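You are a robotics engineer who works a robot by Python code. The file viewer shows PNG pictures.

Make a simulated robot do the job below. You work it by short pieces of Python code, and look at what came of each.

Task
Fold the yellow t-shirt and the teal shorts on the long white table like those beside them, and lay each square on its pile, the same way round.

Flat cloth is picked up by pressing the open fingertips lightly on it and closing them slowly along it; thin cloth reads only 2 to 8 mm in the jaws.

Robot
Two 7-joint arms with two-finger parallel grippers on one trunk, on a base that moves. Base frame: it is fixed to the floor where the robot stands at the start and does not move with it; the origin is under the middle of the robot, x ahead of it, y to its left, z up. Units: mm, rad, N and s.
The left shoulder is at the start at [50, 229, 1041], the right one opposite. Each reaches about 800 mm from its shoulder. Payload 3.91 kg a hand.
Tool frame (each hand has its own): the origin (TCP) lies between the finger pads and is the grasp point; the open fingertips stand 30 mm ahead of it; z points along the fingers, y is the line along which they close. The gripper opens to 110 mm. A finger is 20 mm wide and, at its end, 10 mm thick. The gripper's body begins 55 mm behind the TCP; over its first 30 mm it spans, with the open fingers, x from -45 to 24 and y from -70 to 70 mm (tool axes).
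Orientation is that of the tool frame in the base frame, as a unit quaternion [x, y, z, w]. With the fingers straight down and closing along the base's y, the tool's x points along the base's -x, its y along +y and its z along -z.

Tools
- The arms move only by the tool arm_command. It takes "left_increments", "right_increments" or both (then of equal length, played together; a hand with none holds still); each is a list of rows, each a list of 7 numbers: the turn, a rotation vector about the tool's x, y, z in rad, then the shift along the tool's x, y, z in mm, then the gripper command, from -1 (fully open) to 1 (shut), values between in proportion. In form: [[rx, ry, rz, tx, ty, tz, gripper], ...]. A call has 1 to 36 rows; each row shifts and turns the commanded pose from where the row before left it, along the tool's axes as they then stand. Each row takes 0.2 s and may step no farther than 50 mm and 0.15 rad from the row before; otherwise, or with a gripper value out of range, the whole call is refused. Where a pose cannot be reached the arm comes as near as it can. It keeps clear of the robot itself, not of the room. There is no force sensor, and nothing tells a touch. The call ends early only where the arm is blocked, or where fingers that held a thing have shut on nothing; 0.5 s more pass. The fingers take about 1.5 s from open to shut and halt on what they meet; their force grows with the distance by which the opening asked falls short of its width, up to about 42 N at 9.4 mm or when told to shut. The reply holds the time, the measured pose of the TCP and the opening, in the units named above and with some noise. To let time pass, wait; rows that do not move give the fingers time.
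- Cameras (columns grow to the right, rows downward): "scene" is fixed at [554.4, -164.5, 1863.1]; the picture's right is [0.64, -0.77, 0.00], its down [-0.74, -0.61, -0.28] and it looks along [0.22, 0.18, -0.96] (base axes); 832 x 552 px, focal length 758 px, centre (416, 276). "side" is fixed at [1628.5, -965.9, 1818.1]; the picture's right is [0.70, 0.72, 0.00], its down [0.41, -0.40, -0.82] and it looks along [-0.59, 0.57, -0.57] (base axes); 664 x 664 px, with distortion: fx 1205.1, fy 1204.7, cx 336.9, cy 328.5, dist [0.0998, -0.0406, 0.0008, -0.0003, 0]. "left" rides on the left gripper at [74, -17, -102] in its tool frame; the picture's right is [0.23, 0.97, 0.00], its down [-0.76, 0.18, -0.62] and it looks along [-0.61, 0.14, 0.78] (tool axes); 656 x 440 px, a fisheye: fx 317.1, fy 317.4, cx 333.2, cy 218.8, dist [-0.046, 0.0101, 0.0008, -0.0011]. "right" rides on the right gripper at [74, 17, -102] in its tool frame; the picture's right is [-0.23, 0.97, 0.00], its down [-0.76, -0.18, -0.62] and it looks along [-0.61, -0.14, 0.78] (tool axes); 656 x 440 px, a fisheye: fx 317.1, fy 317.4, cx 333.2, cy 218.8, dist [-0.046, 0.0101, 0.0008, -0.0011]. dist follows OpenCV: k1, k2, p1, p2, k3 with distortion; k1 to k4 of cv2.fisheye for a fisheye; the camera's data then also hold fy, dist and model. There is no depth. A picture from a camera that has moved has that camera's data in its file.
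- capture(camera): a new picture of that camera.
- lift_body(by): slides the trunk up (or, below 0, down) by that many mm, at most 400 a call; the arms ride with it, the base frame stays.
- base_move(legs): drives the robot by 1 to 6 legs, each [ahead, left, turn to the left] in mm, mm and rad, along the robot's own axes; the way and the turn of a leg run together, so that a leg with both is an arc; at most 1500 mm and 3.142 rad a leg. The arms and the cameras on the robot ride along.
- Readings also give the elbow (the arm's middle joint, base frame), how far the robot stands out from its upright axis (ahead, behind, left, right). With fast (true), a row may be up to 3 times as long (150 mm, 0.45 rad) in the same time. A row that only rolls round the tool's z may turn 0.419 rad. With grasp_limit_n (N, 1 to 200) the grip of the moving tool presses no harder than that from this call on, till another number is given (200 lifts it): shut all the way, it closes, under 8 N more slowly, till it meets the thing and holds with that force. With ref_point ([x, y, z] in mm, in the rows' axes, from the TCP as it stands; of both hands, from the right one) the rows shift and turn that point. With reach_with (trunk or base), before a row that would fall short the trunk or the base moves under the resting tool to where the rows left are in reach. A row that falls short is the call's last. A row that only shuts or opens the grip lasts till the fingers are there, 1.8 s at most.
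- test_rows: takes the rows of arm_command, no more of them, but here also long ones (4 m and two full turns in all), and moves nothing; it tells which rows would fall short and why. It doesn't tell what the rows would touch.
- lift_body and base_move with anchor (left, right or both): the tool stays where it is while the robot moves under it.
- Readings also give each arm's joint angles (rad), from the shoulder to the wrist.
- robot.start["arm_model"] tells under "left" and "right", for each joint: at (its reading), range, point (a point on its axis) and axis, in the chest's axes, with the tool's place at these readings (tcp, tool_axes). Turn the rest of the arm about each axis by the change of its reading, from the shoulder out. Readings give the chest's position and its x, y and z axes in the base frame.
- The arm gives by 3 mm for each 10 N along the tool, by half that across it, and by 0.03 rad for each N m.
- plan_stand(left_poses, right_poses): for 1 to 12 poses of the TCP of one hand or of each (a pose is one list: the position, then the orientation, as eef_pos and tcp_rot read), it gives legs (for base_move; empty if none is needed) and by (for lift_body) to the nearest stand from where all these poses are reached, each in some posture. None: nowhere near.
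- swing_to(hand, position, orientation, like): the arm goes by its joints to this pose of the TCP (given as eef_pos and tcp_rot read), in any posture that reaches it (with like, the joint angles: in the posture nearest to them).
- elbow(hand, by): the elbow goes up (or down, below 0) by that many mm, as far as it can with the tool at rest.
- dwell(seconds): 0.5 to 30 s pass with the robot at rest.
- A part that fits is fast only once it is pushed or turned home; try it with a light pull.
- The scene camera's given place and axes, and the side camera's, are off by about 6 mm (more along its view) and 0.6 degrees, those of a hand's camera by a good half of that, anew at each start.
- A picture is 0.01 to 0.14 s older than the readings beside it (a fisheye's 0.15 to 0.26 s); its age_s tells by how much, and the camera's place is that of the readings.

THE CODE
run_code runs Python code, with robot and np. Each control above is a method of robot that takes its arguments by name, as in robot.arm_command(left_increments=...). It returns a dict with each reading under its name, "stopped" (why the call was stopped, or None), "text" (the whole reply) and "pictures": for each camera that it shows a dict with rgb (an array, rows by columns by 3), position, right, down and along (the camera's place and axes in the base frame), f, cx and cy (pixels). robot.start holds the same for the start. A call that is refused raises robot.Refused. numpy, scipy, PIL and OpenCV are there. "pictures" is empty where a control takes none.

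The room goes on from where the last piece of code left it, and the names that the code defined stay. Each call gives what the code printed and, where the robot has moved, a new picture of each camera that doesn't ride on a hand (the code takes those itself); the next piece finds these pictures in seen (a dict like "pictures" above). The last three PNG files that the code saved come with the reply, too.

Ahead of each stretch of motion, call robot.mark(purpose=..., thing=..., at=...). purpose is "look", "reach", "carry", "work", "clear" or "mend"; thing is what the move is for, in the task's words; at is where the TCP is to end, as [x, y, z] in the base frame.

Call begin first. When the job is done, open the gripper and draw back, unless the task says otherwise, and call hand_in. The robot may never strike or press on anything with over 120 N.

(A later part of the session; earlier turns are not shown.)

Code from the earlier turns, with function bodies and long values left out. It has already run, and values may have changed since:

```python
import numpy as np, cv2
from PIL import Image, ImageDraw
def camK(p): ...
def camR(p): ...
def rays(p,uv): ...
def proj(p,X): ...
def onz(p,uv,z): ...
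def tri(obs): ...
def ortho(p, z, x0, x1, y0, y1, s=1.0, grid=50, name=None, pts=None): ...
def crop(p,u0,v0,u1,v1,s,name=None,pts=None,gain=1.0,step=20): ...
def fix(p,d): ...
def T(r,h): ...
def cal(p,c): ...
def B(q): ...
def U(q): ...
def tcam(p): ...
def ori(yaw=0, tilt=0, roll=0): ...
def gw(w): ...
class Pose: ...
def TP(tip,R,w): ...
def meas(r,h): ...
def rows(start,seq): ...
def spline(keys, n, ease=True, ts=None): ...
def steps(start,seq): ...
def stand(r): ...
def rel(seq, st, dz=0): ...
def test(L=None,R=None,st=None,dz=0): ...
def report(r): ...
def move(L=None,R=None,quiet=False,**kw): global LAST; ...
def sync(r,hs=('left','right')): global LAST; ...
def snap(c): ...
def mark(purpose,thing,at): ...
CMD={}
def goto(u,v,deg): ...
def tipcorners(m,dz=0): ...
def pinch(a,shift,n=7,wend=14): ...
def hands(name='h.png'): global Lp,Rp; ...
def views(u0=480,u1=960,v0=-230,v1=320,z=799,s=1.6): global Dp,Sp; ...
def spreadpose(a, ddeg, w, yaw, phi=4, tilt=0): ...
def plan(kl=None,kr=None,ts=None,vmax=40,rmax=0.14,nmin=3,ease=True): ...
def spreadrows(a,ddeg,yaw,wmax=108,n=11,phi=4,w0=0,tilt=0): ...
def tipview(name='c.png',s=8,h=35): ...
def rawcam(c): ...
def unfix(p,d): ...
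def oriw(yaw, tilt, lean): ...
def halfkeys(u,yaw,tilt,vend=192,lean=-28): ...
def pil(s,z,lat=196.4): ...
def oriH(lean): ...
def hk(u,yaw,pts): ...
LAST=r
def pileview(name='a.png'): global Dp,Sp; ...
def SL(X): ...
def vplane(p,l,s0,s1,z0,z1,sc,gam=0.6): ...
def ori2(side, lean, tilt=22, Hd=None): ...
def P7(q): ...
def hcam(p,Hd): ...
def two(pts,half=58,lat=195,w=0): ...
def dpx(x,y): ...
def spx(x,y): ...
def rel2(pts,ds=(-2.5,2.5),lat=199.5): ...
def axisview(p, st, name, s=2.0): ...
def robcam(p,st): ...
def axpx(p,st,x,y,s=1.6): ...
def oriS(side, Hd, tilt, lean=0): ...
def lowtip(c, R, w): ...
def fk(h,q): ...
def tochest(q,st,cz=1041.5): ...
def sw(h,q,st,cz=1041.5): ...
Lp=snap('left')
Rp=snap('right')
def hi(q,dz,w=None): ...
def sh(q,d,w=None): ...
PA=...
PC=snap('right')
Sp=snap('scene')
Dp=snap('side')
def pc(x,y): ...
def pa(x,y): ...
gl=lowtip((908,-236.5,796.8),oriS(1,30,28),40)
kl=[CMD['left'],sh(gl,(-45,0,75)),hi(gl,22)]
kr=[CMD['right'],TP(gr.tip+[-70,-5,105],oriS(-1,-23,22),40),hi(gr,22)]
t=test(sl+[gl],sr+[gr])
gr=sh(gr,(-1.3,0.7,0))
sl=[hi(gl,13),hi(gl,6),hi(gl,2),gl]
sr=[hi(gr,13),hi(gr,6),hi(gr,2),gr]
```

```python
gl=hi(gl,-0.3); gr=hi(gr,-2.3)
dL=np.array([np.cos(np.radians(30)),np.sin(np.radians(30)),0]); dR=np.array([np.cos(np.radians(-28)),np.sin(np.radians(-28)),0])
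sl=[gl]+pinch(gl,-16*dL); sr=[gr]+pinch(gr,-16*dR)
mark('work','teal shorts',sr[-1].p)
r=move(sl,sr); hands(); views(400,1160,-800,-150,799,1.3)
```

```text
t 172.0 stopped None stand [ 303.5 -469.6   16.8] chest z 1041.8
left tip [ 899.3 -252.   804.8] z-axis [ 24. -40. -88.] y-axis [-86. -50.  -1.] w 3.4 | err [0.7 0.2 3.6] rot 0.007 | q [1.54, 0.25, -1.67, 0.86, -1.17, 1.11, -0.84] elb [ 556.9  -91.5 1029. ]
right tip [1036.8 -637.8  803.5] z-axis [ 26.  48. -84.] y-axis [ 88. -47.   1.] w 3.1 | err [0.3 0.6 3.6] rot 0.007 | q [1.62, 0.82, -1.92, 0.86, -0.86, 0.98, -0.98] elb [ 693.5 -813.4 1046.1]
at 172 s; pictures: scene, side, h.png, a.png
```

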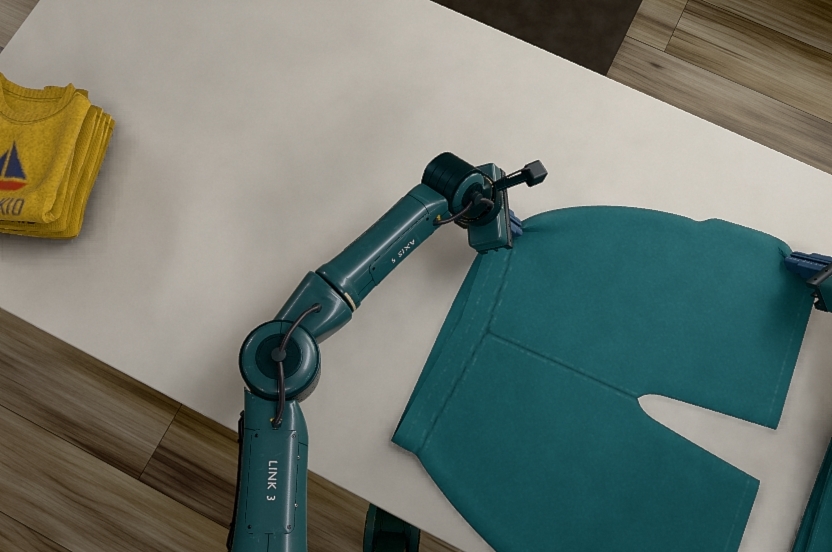

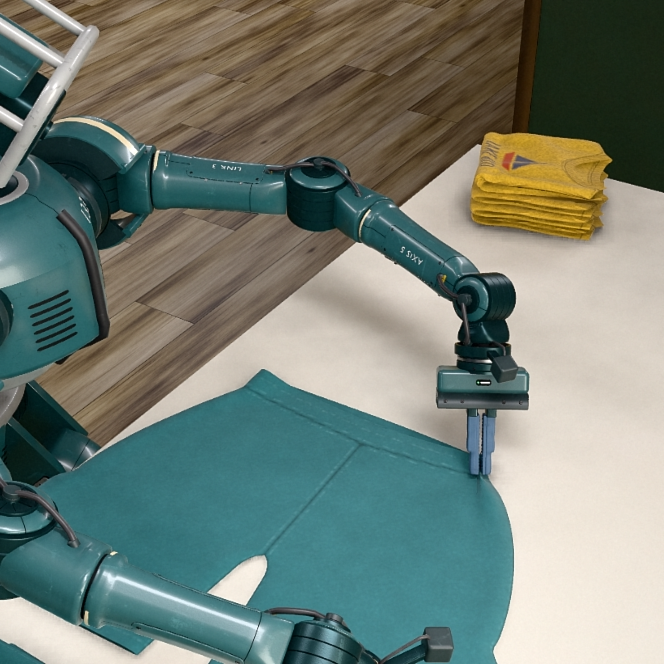

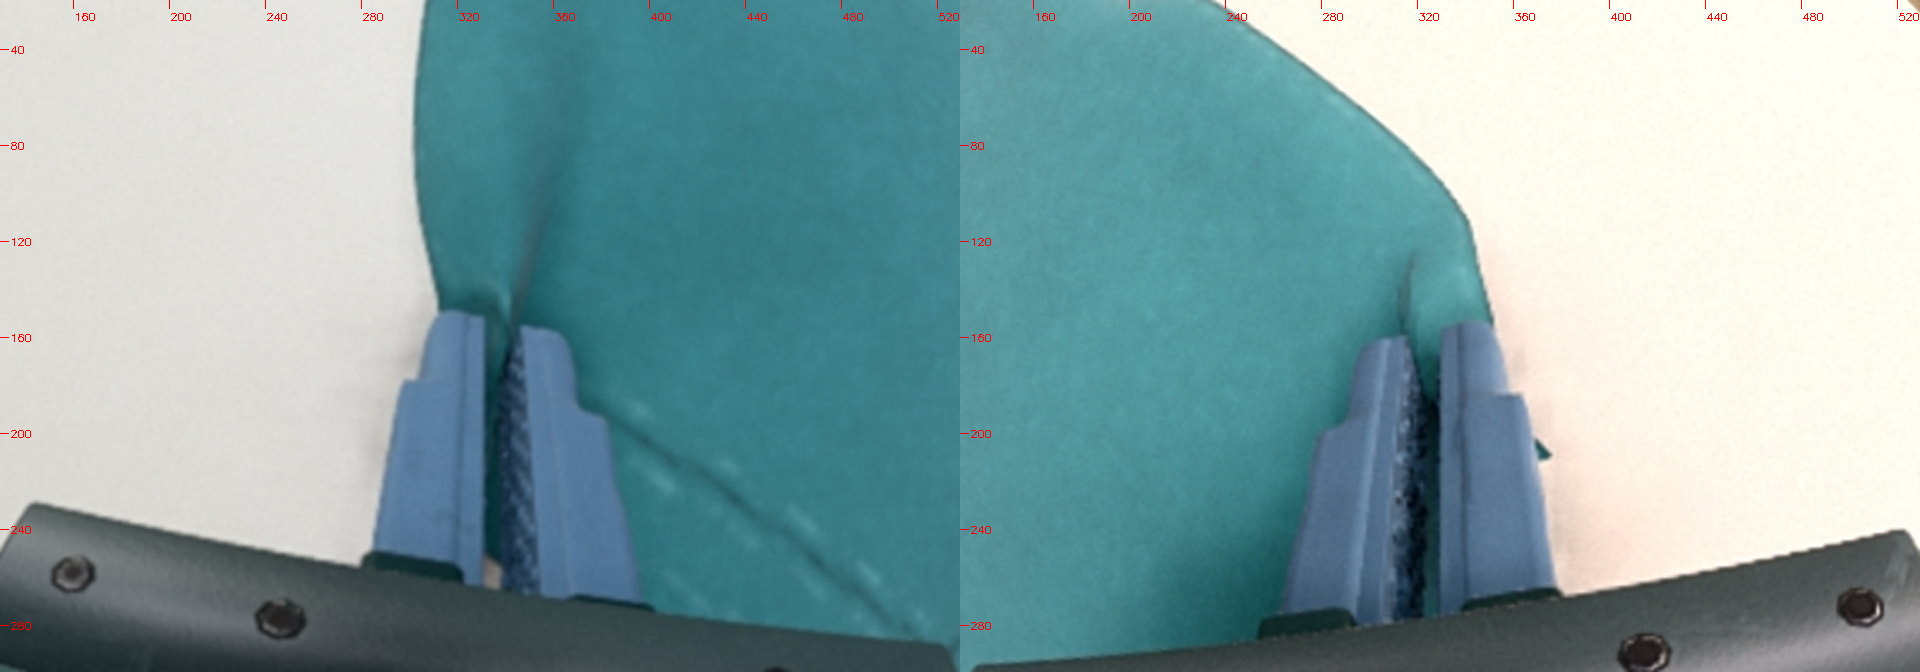

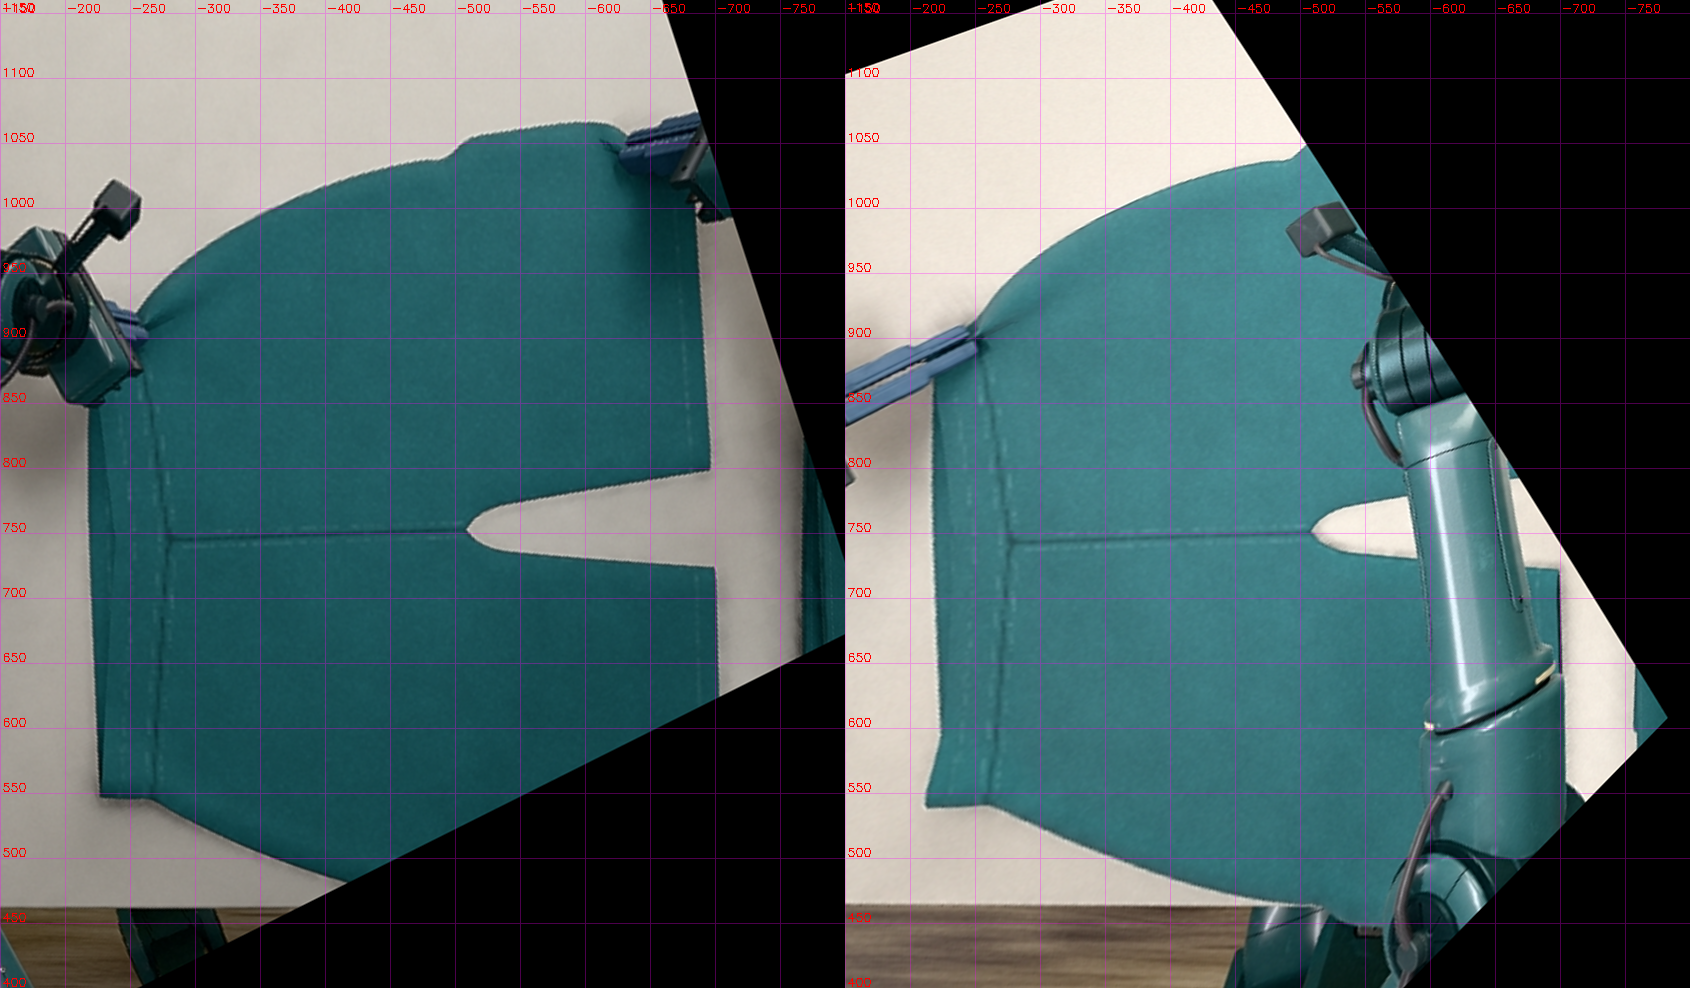

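```python
FO=np.array([744,-280,0.]); FA=np.array([0.035,-0.9994,0]); FN=np.array([0.9994,0.035,0]); Z=np.array([0,0,1.])
G={h:CMD[h].tip.copy() for h in ('left','right')}
GA={h:((G[h]-FO)@FA,(G[h]-FO)@FN) for h in G}; print(GA)
(aL_,nL),(aR_,nR)=GA['left'],GA['right']
a0=aL_-nL*(aR_-aL_)/(nR-nL)
def f1(h,x,y,Hd,tilt,lean,slack=1.5):
    a,n=GA[h]; D=np.hypot(a-a0,n); aa=a0+np.sqrt(D*D-n*n*(x*x+y*y)) if x*x+y*y<1 else a
    mid=(aa-a); aa=a+mid-(0.5*(np.sqrt(np.hypot(aL_-a0,nL)**2-nL*nL*min(1,x*x+y*y))-(aL_-a0)))+(slack if h=='left' else -slack)
    p=FO+FA*aa+FN*n*x+Z*(804+n*y)
    sd=1 if h=='left' else -1
    return TP(p,ori2(sd,lean,tilt,2+sd*Hd),0)
prof=[(0.90,0.17,25,31,2),(0.66,0.50,18,36,6),(0.33,0.80,9,41,10),(0.0,0.93,0,43,15),(-0.30,0.80,-8,40,21),(-0.58,0.52,-15,33,28),(-0.80,0.27,-20,27,33),(-0.93,0.10,-23,24,35)]
KL=[f1('left',*p) for p in prof]; KR=[f1('right',*p) for p in prof]
for a,b in zip(KL,KR): print(np.round(a.tip),np.round(b.tip),round(np.linalg.norm(a.tip-b.tip)),sw('left',a,stand(LAST)),sw('right',b,stand(LAST)),sw('left',a,(170,-450,-25)),sw('right',b,(170,-450,-25)))
print(np.linalg.norm(G['left']-G['right']))
for n in (4,5):
    sl,sr=plan([CMD['left']]+KL[:n],[CMD['right']]+KR[:n],ts=range(n+1),vmax=32); print(n,len(sl),test(sl,sr))
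for st in [(170,-450,-25),(150,-450,-15),(130,-460,-5)]:
    sl,sr=plan(KL[3:],KR[3:],ts=range(5),vmax=32); print(st,test([KL[3]]+sl,[KR[3]]+sr,st=st)[:400])
```

```text
{'left': (np.float64(-22.427195871381223), np.float64(155.4404672388722)), 'right': (np.float64(368.40625888546055), np.float64(279.7912320720834))}
[ 883. -256.  830.] [1009. -643.  852.] 407 547 545 525 842
[ 846. -259.  882.] [ 942. -650.  944.] 407 508 487 487 779
[ 795. -260.  928.] [ 849. -651. 1028.] 407 470 430 452 710
[ 743. -261.  949.] [ 757. -651. 1064.] 407 434 374 418 640
[ 697. -264.  928.] [ 673. -658. 1028.] 407 388 295 372 555
[ 653. -267.  885.] [ 595. -665.  949.] 407 328 197 313 453
[ 619. -267.  846.] [ 533. -664.  880.] 407 282 133 269 372
[ 599. -266.  820.] [ 497. -660.  832.] 407 263 124 251 334
410.13558074299766
4 21 every row is in reach
5 26 every row is in reach
(170, -450, -25) right hand would fall short: row 1, 2, 3 (row 1: joint 4 at its end (1 is at the shoulder); short by 57.0 mm and 0.157 rad; another posture of the arm reaches the last pose; with reach_with the robot looks for a place from which the rows are in reach)
(150, -450, -15) right hand would fall short: row 1 (row 1: the arm is stretched; short by 19.0 mm and 0.052 rad; another posture of the arm reaches the last pose; with reach_with the robot looks for a place from which the rows are in reach)
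(130, -460, -5) every row is in reach
at 172 s; pictures: scene, side
```

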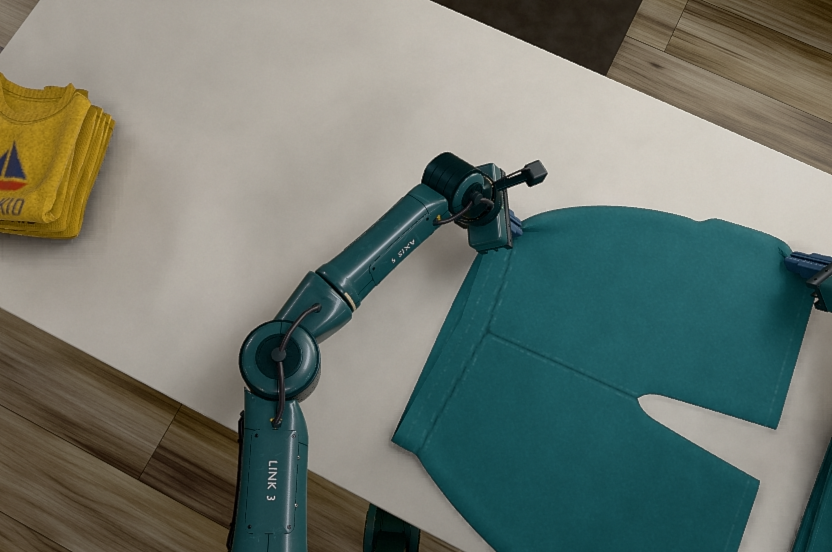

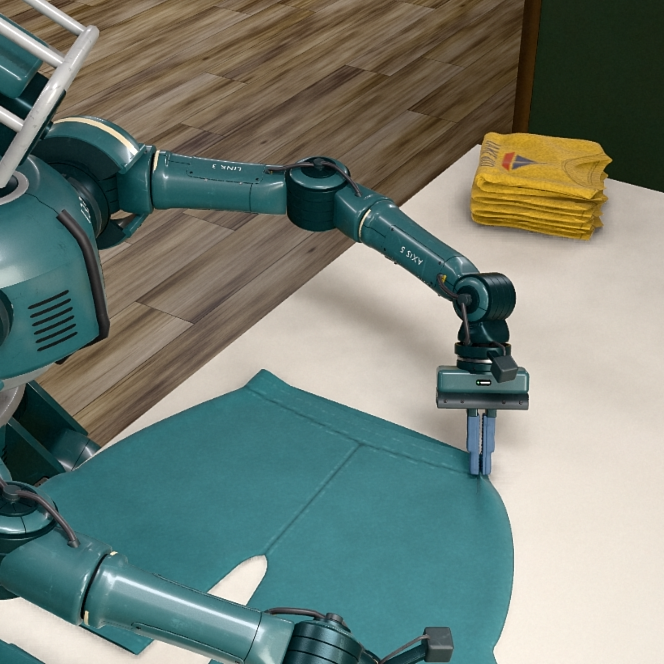

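```python
sl,sr=plan([CMD['left']]+KL[:4],[CMD['right']]+KR[:4],ts=[0,1,2.1,3.2,4.2],vmax=34)
t=test(sl,sr); print(len(sl),t)
if t.startswith('every'):
    mark('work','teal shorts',KR[-1].p)
    r=move(sl,sr); hands()
    Sp=snap('scene'); Dp=snap('side')
    Image.fromarray(np.hstack([crop(Dp,0,250,480,664,2.0),crop(Sp,380,138,832,552,2.0)])).save('a.png')
```

```text
19 every row is in reach
t 176.9 stopped None stand [ 303.4 -469.6   16.8] chest z 1042.6
left tip [ 743.6 -260.5  948.6] z-axis [ 21. -68. -70.] y-axis [-97.  -4. -26.] w 3.4 | err [0.2 0.3 0. ] rot 0.006 | q [1.62, 0.81, -1.45, 1.68, -0.99, 1.12, -1.14] elb [ 437.    32.1 1057.1]
right tip [ 757.3 -651.  1064.4] z-axis [ 16.  69. -71.] y-axis [97.  3. 25.] w 3.1 | err [ 0.3 -0.   0.2] rot 0.006 | q [2.25, 1.55, -1.64, 1.95, -0.91, 1.43, -0.85] elb [ 526.4 -964.1 1057.1]
at 178 s; pictures: scene, side, h.png, a.png
```

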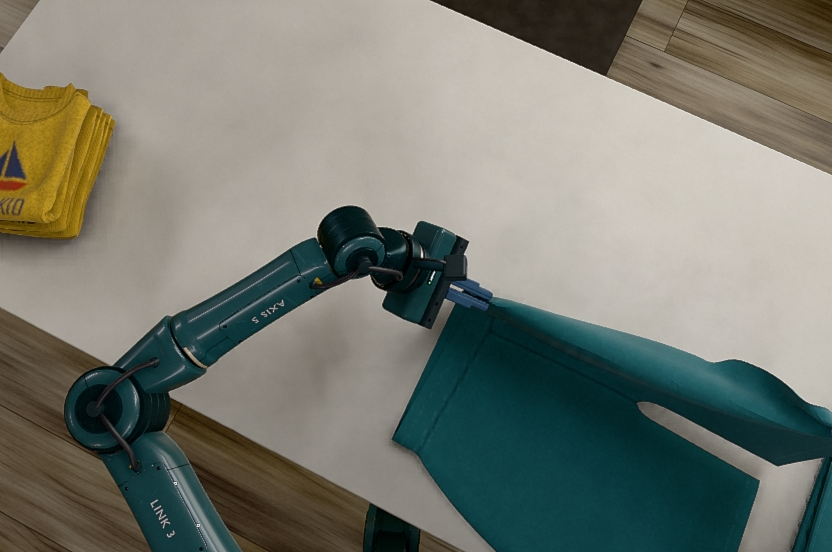

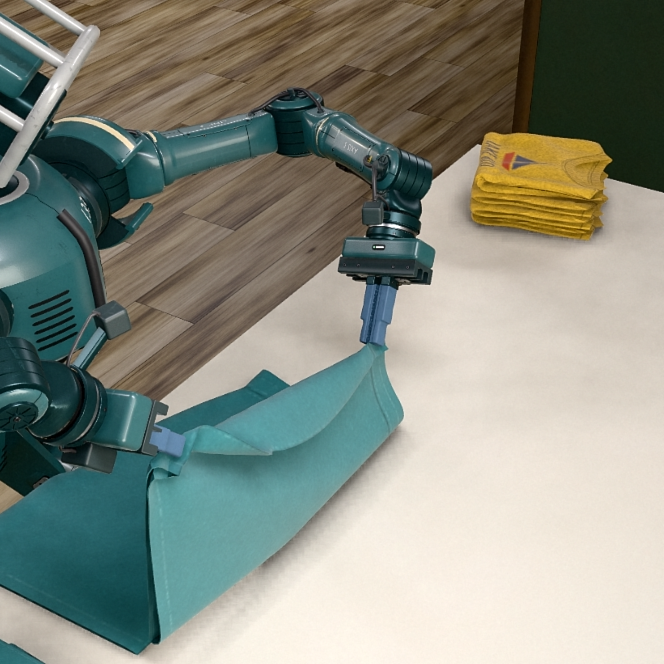

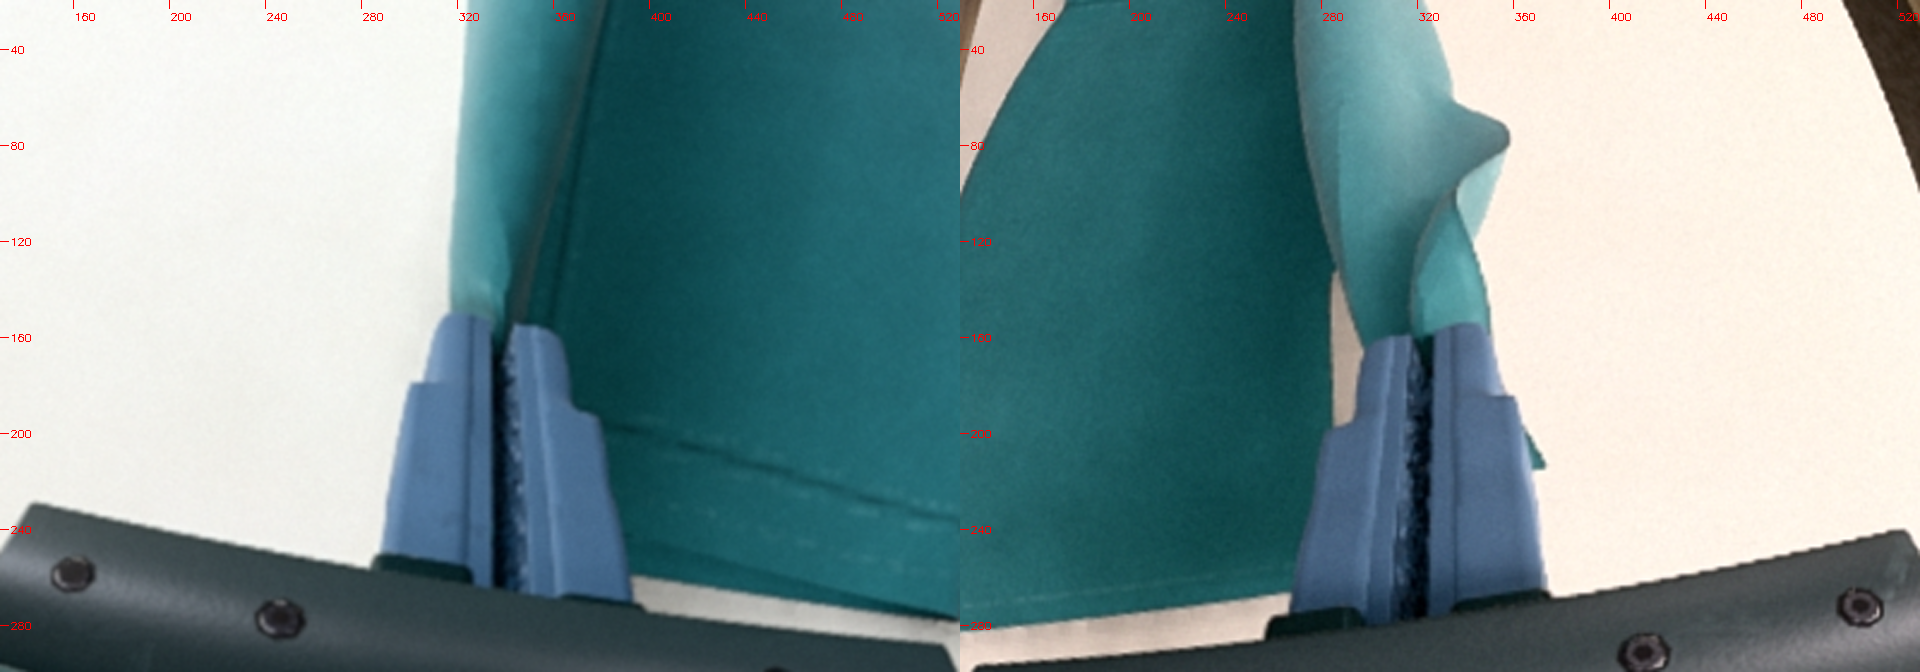

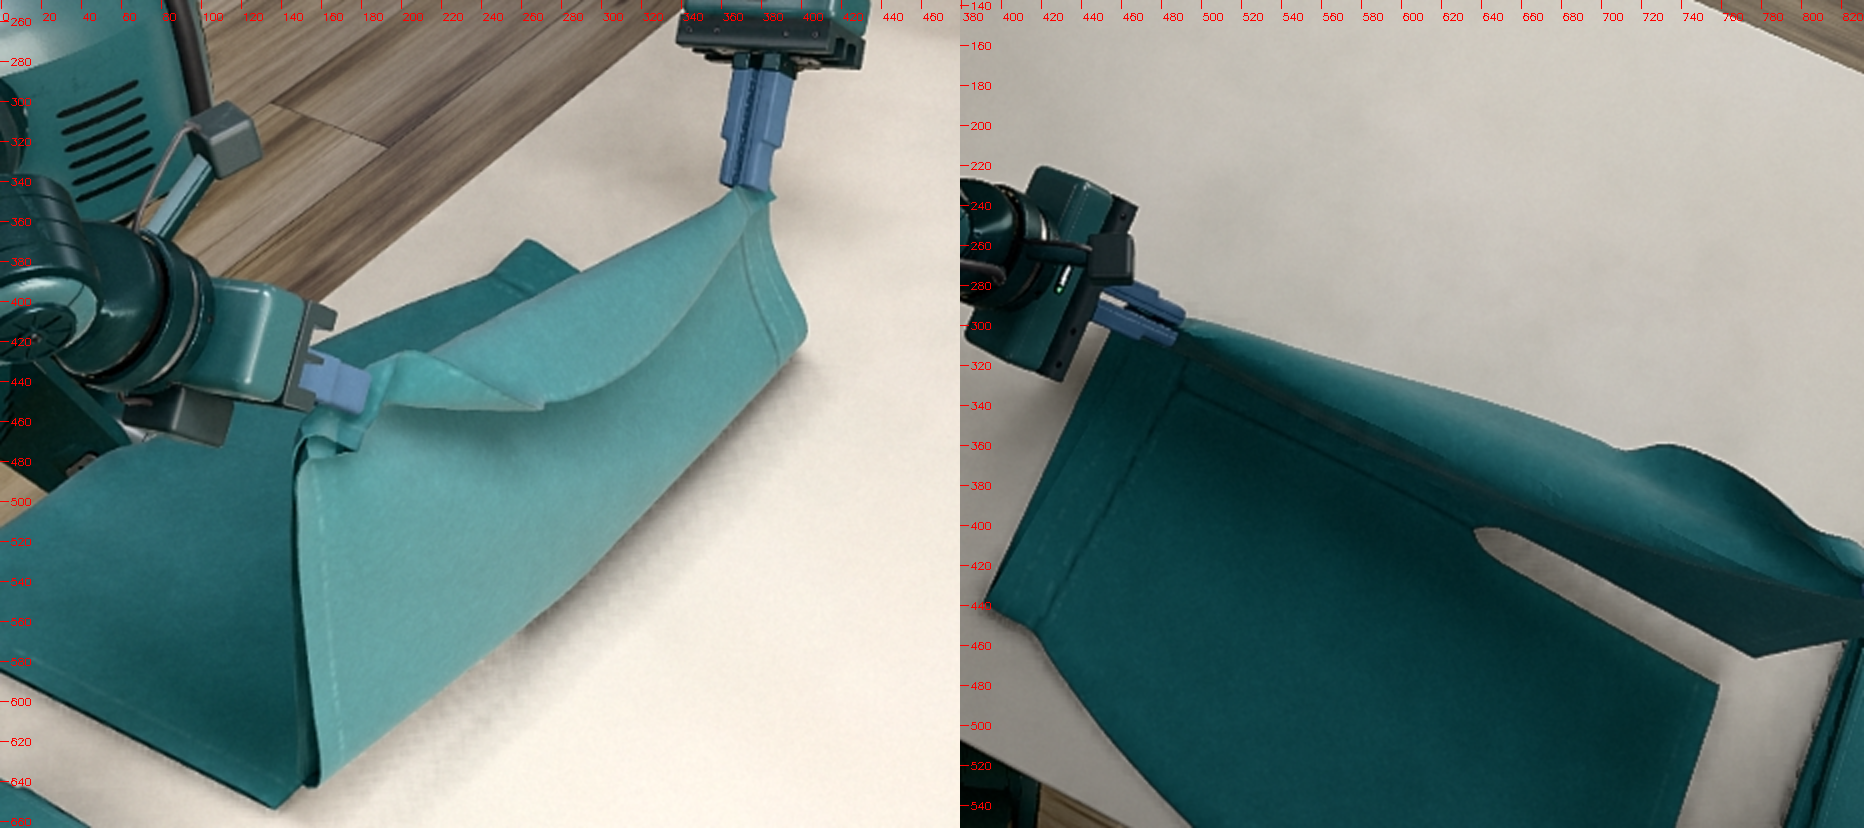

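```python
S3=(165,-490,-20)
sl2,sr2=plan(KL[4:],KR[4:],ts=range(4),vmax=32); t2=test([KL[4]]+sl2,[KR[4]]+sr2,st=S3); print(t2)
hl=lowtip((705,-678,799),ori2(1,0,6,-88),40); hr=lowtip((485,-686,799),ori2(-1,0,6,-88),40)
print(test([hl],[hr],st=S3),sw('left',hl,S3),sw('right',hr,S3))
sl,sr=plan([CMD['left'],KL[4]],[CMD['right'],KR[4]],vmax=30); t=test(sl,sr); print(len(sl),t)
if t.startswith('every') and t2.startswith('every'):
    r=move(sl,sr,quiet=True)
    r=robot.base_move(legs=[goto(*S3)],anchor='both'); old=dict(CMD); sync(r); report(r)
    print([np.round(CMD[h].tip-old[h].tip,1) for h in CMD])
    hands()
    Sp=snap('scene'); Dp=snap('side')
    Image.fromarray(np.hstack([crop(Dp,0,250,480,664,2.0),crop(Sp,380,138,832,552,2.0)])).save('a.png')
```

```text
every row is in reach
every row is in reach 579 338
4 every row is in reach
t 185.2 stopped None stand [ 162.8 -488.7  -20.1] chest z 1042.6
left tip [ 698.4 -265.   927.6] z-axis [ 20. -67. -71.] y-axis [-93.  10. -36.] w 3.4 | err [0. 0. 0.] rot 0.0 | q [1.49, 1.68, -1.36, 1.82, -0.96, 1.15, -1.42] elb [ 381.     3.4 1047.9]
right tip [ 675.3 -658.7 1028.5] z-axis [ 16.  68. -71.] y-axis [92. 16. 36.] w 3.1 | err [0. 0. 0.] rot 0.0 | q [1.92, 0.39, -1.7, 1.15, -0.64, 1.24, -1.53] elb [ 360.9 -911.4 1140. ]
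[array([ 1.6, -1. , -0.7]), array([ 2.1, -0.5,  0.7])]
at 186 s; pictures: scene, side, h.png, a.png
```

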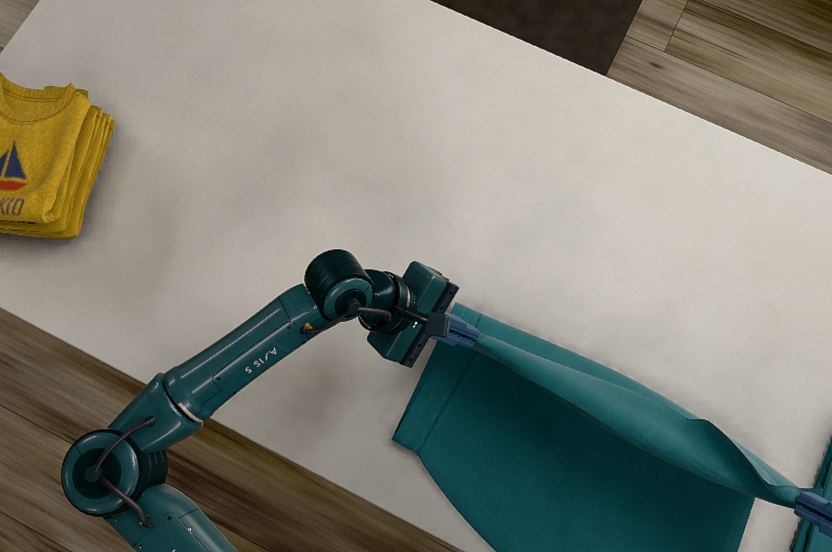

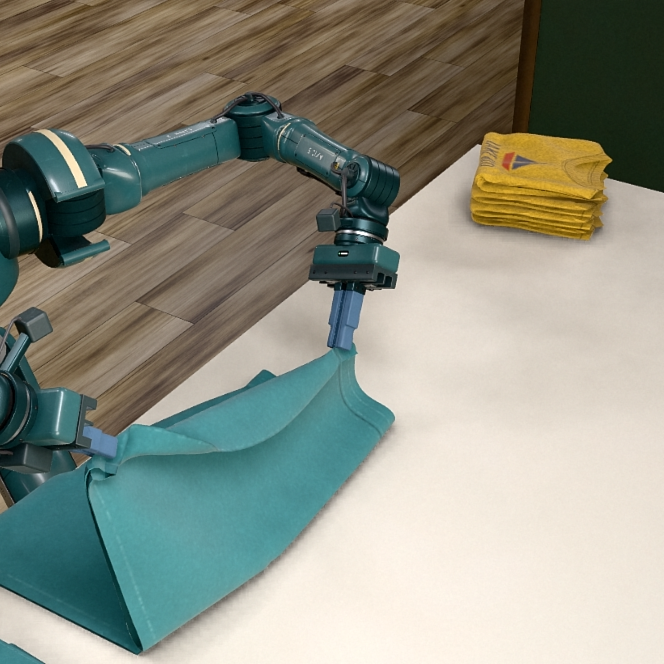

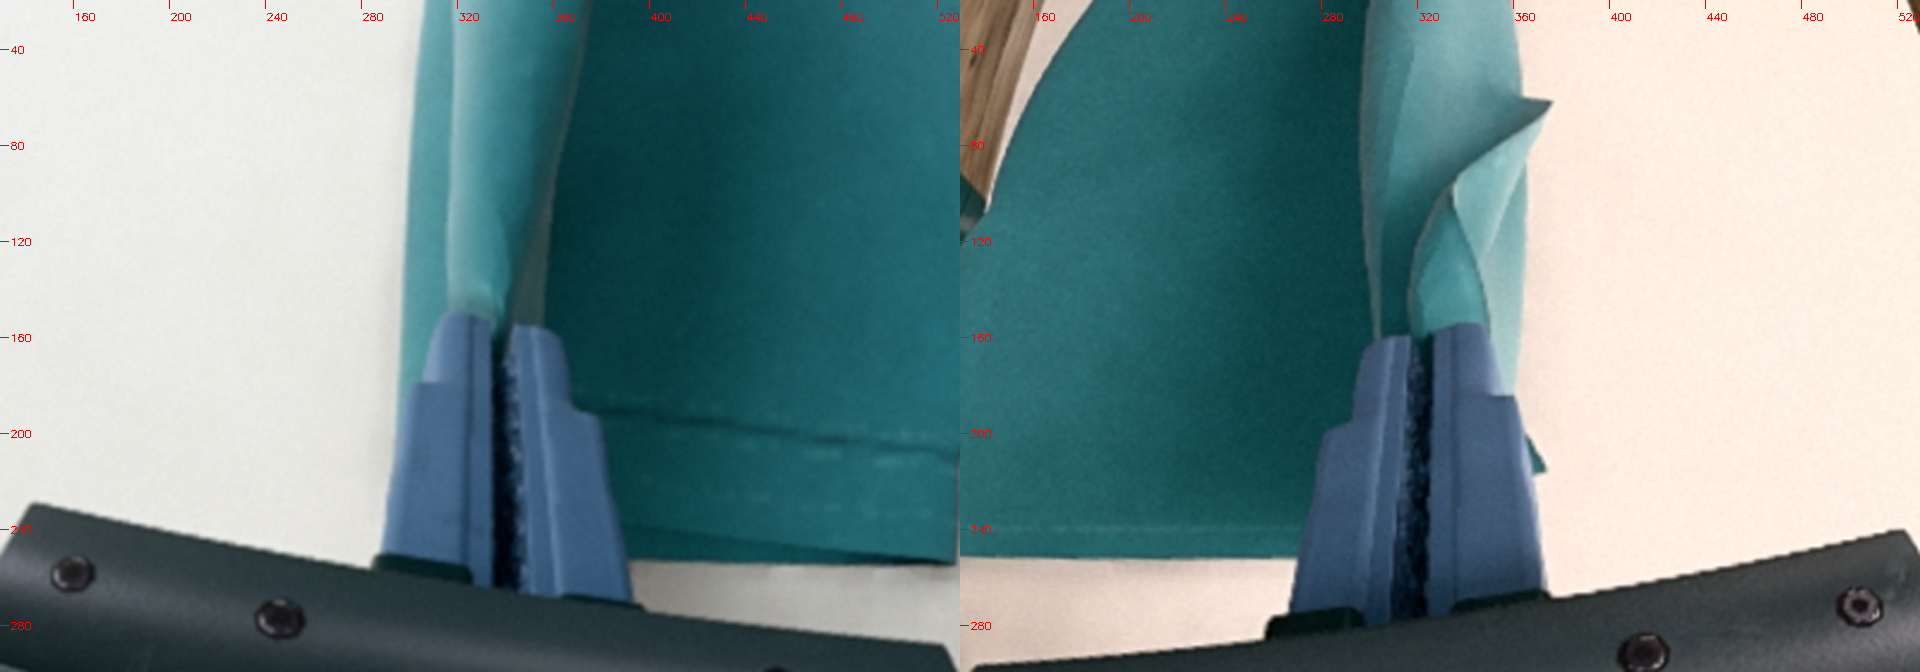

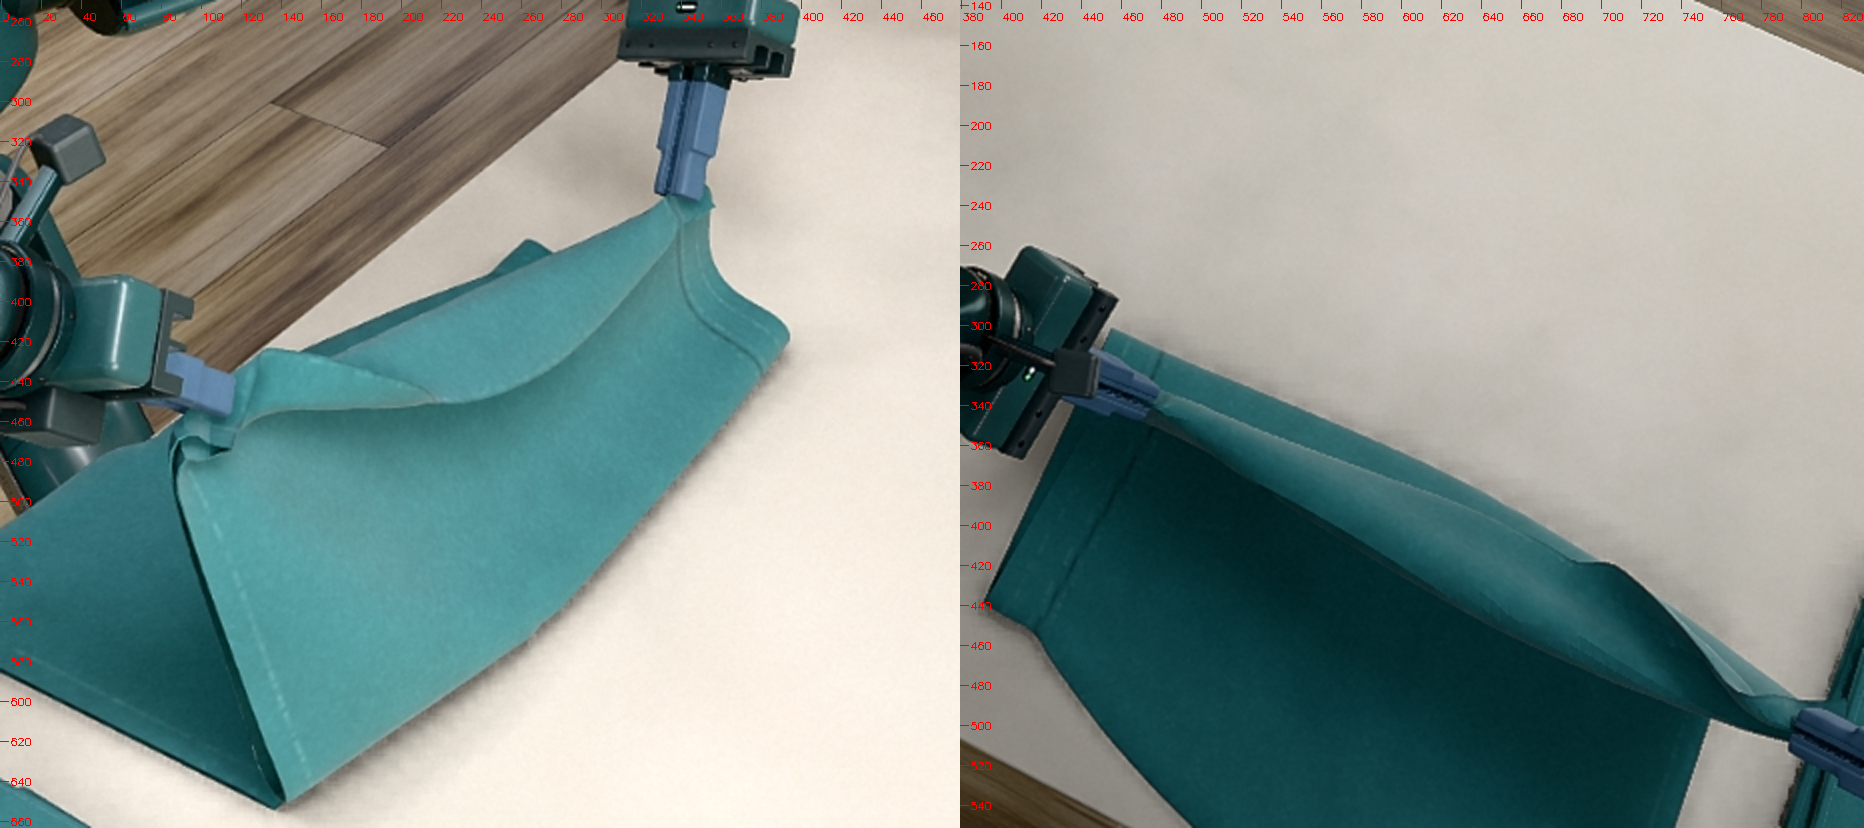

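```python
prof2=[(-0.56,0.51,-15,34,28),(-0.77,0.27,-20,28,33),(-0.905,0.12,-23,24,36)]
KL2=[f1('left',*p) for p in prof2]; KR2=[f1('right',*p) for p in prof2]
sl,sr=plan([CMD['left']]+KL2,[CMD['right']]+KR2,ts=[0,1.1,2.1,3],vmax=30); t=test(sl,sr); print(len(sl),t)
if t.startswith('every'):
    mark('work','teal shorts',sr[-1].p)
    r=move(sl,sr); hands()
    views(400,860,-800,-150,803,1.45)
```

```text
13 every row is in reach
t 189.6 stopped None stand [ 162.8 -488.7  -20.1] chest z 1041.7
left tip [ 603.5 -265.5  822.5] z-axis [ 36. -57. -74.] y-axis [-76.  29. -59.] w 3.4 | err [ 0.7  0.5 -0.2] rot 0.003 | q [1.32, 2.02, -1.63, 2.3, -1.25, 0.63, -1.7] elb [ 281.3   16.8 1069.1]
right tip [ 504.5 -660.7  836.6] z-axis [ 31.  60. -74.] y-axis [73. 34. 59.] w 3.1 | err [ 0.5  0.2 -1. ] rot 0.002 | q [1.87, 0.88, -2.07, 2.2, -1.36, 0.52, -1.36] elb [  248.9 -1007.3  1095. ]
at 190 s; pictures: scene, side, h.png, a.png
```

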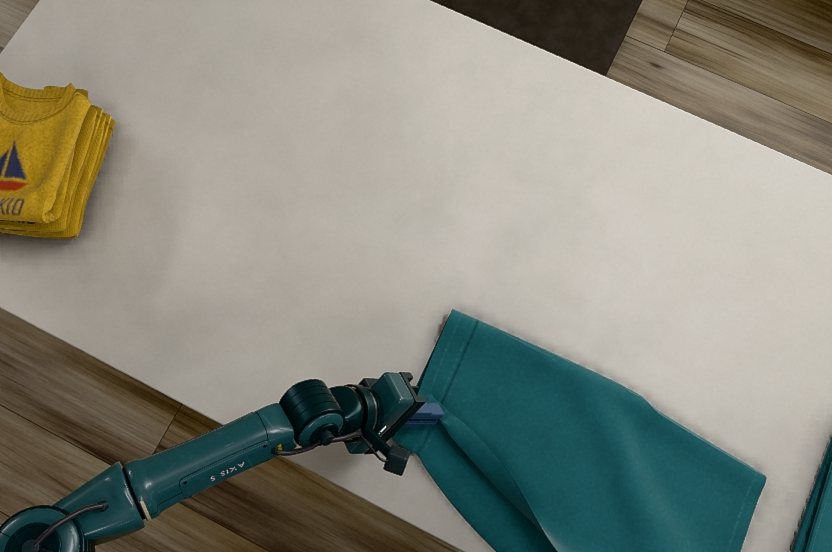

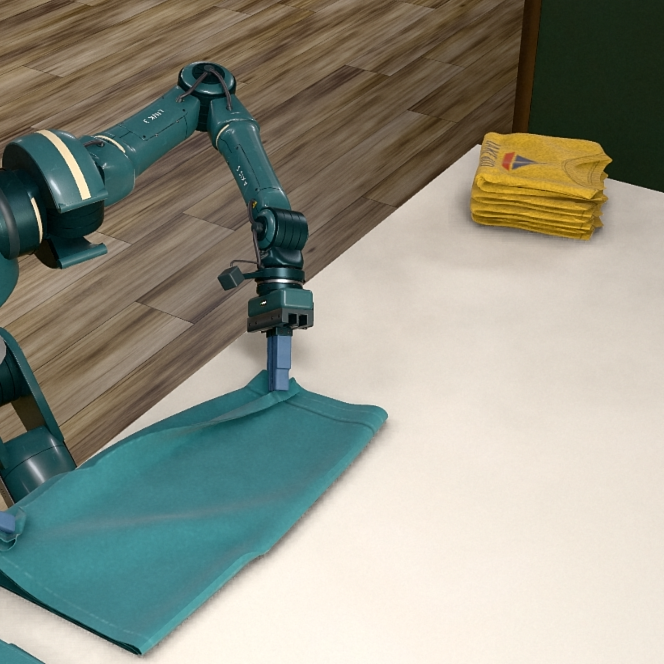

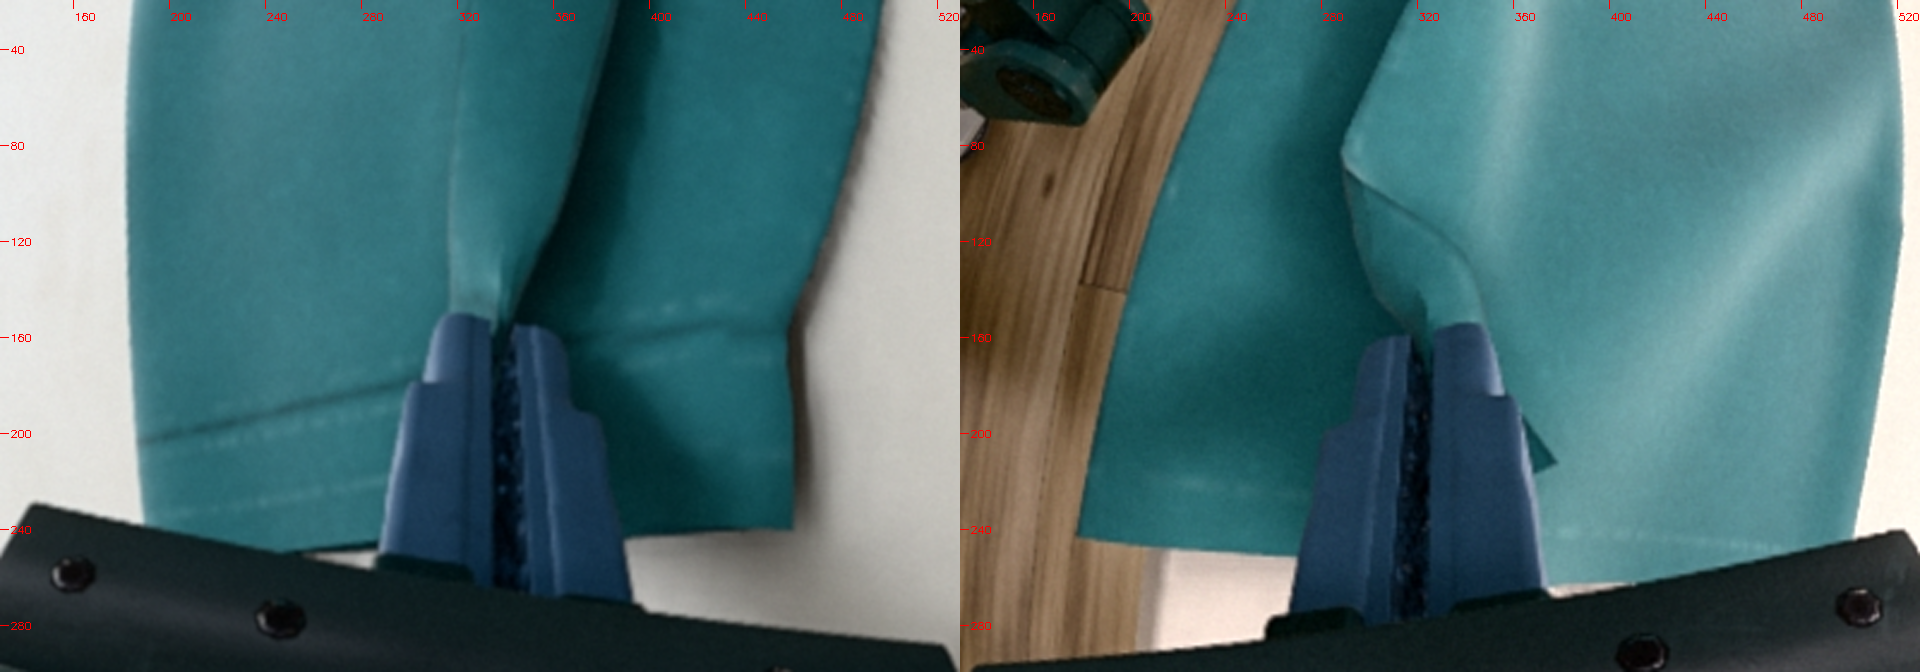

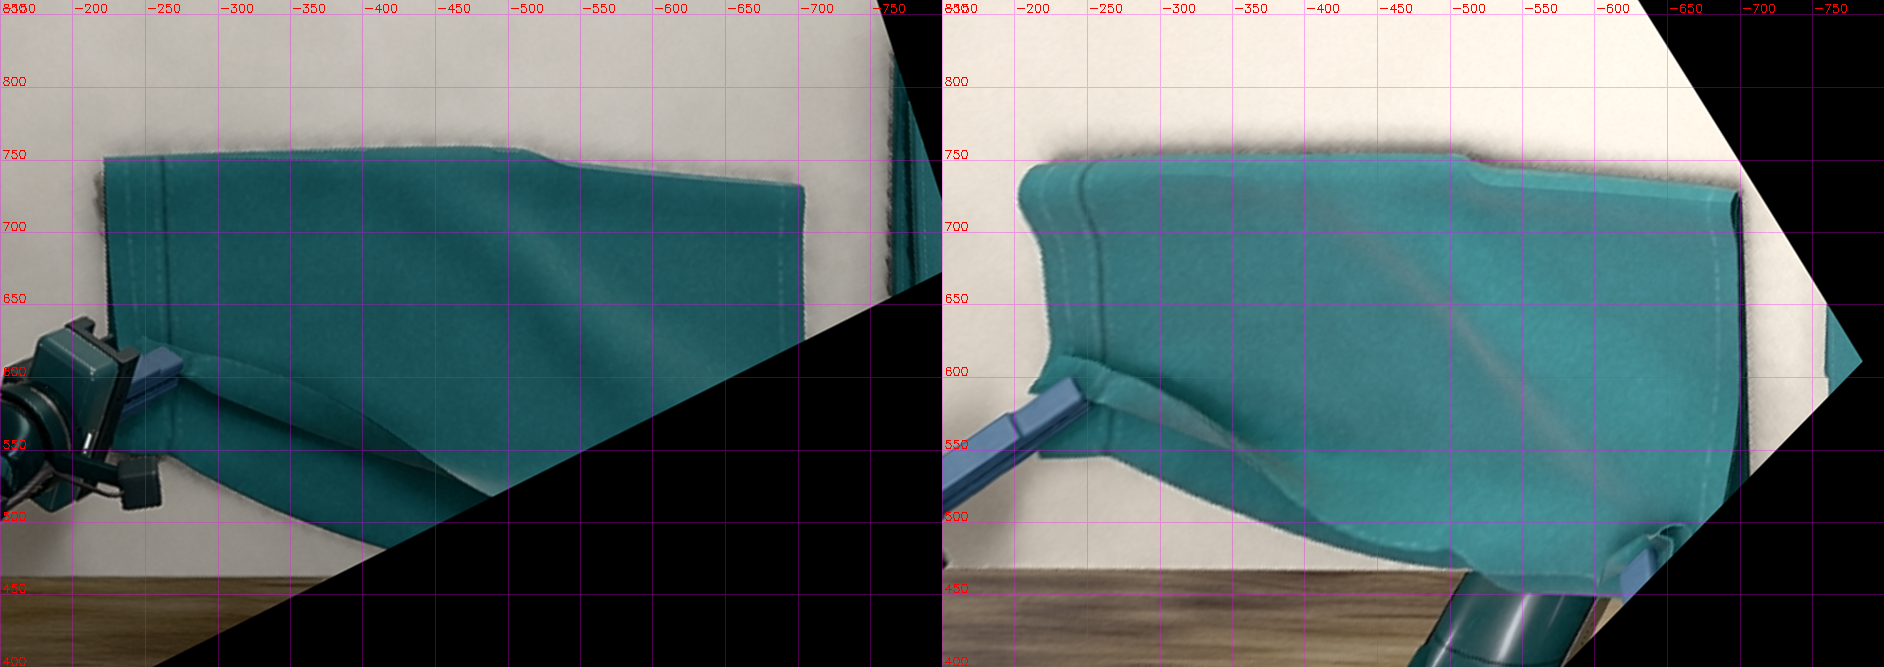

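```python
Image.fromarray(np.hstack([ortho(Lp,803,400,800,-620,-180,2.0,50),ortho(Rp,803,400,800,-740,-300,2.0,50)])).save('a.png')
Image.fromarray(np.hstack([cv2.resize(Lp['rgb'][:300,100:560],None,fx=2,fy=2,interpolation=cv2.INTER_CUBIC),cv2.resize(Rp['rgb'][:300,100:560],None,fx=2,fy=2,interpolation=cv2.INTER_CUBIC)])).save('h.png')
crop(Dp,0,350,410,664,4,'b.png')
```

```text
at 190 s; pictures: a.png, h.png, b.png
```

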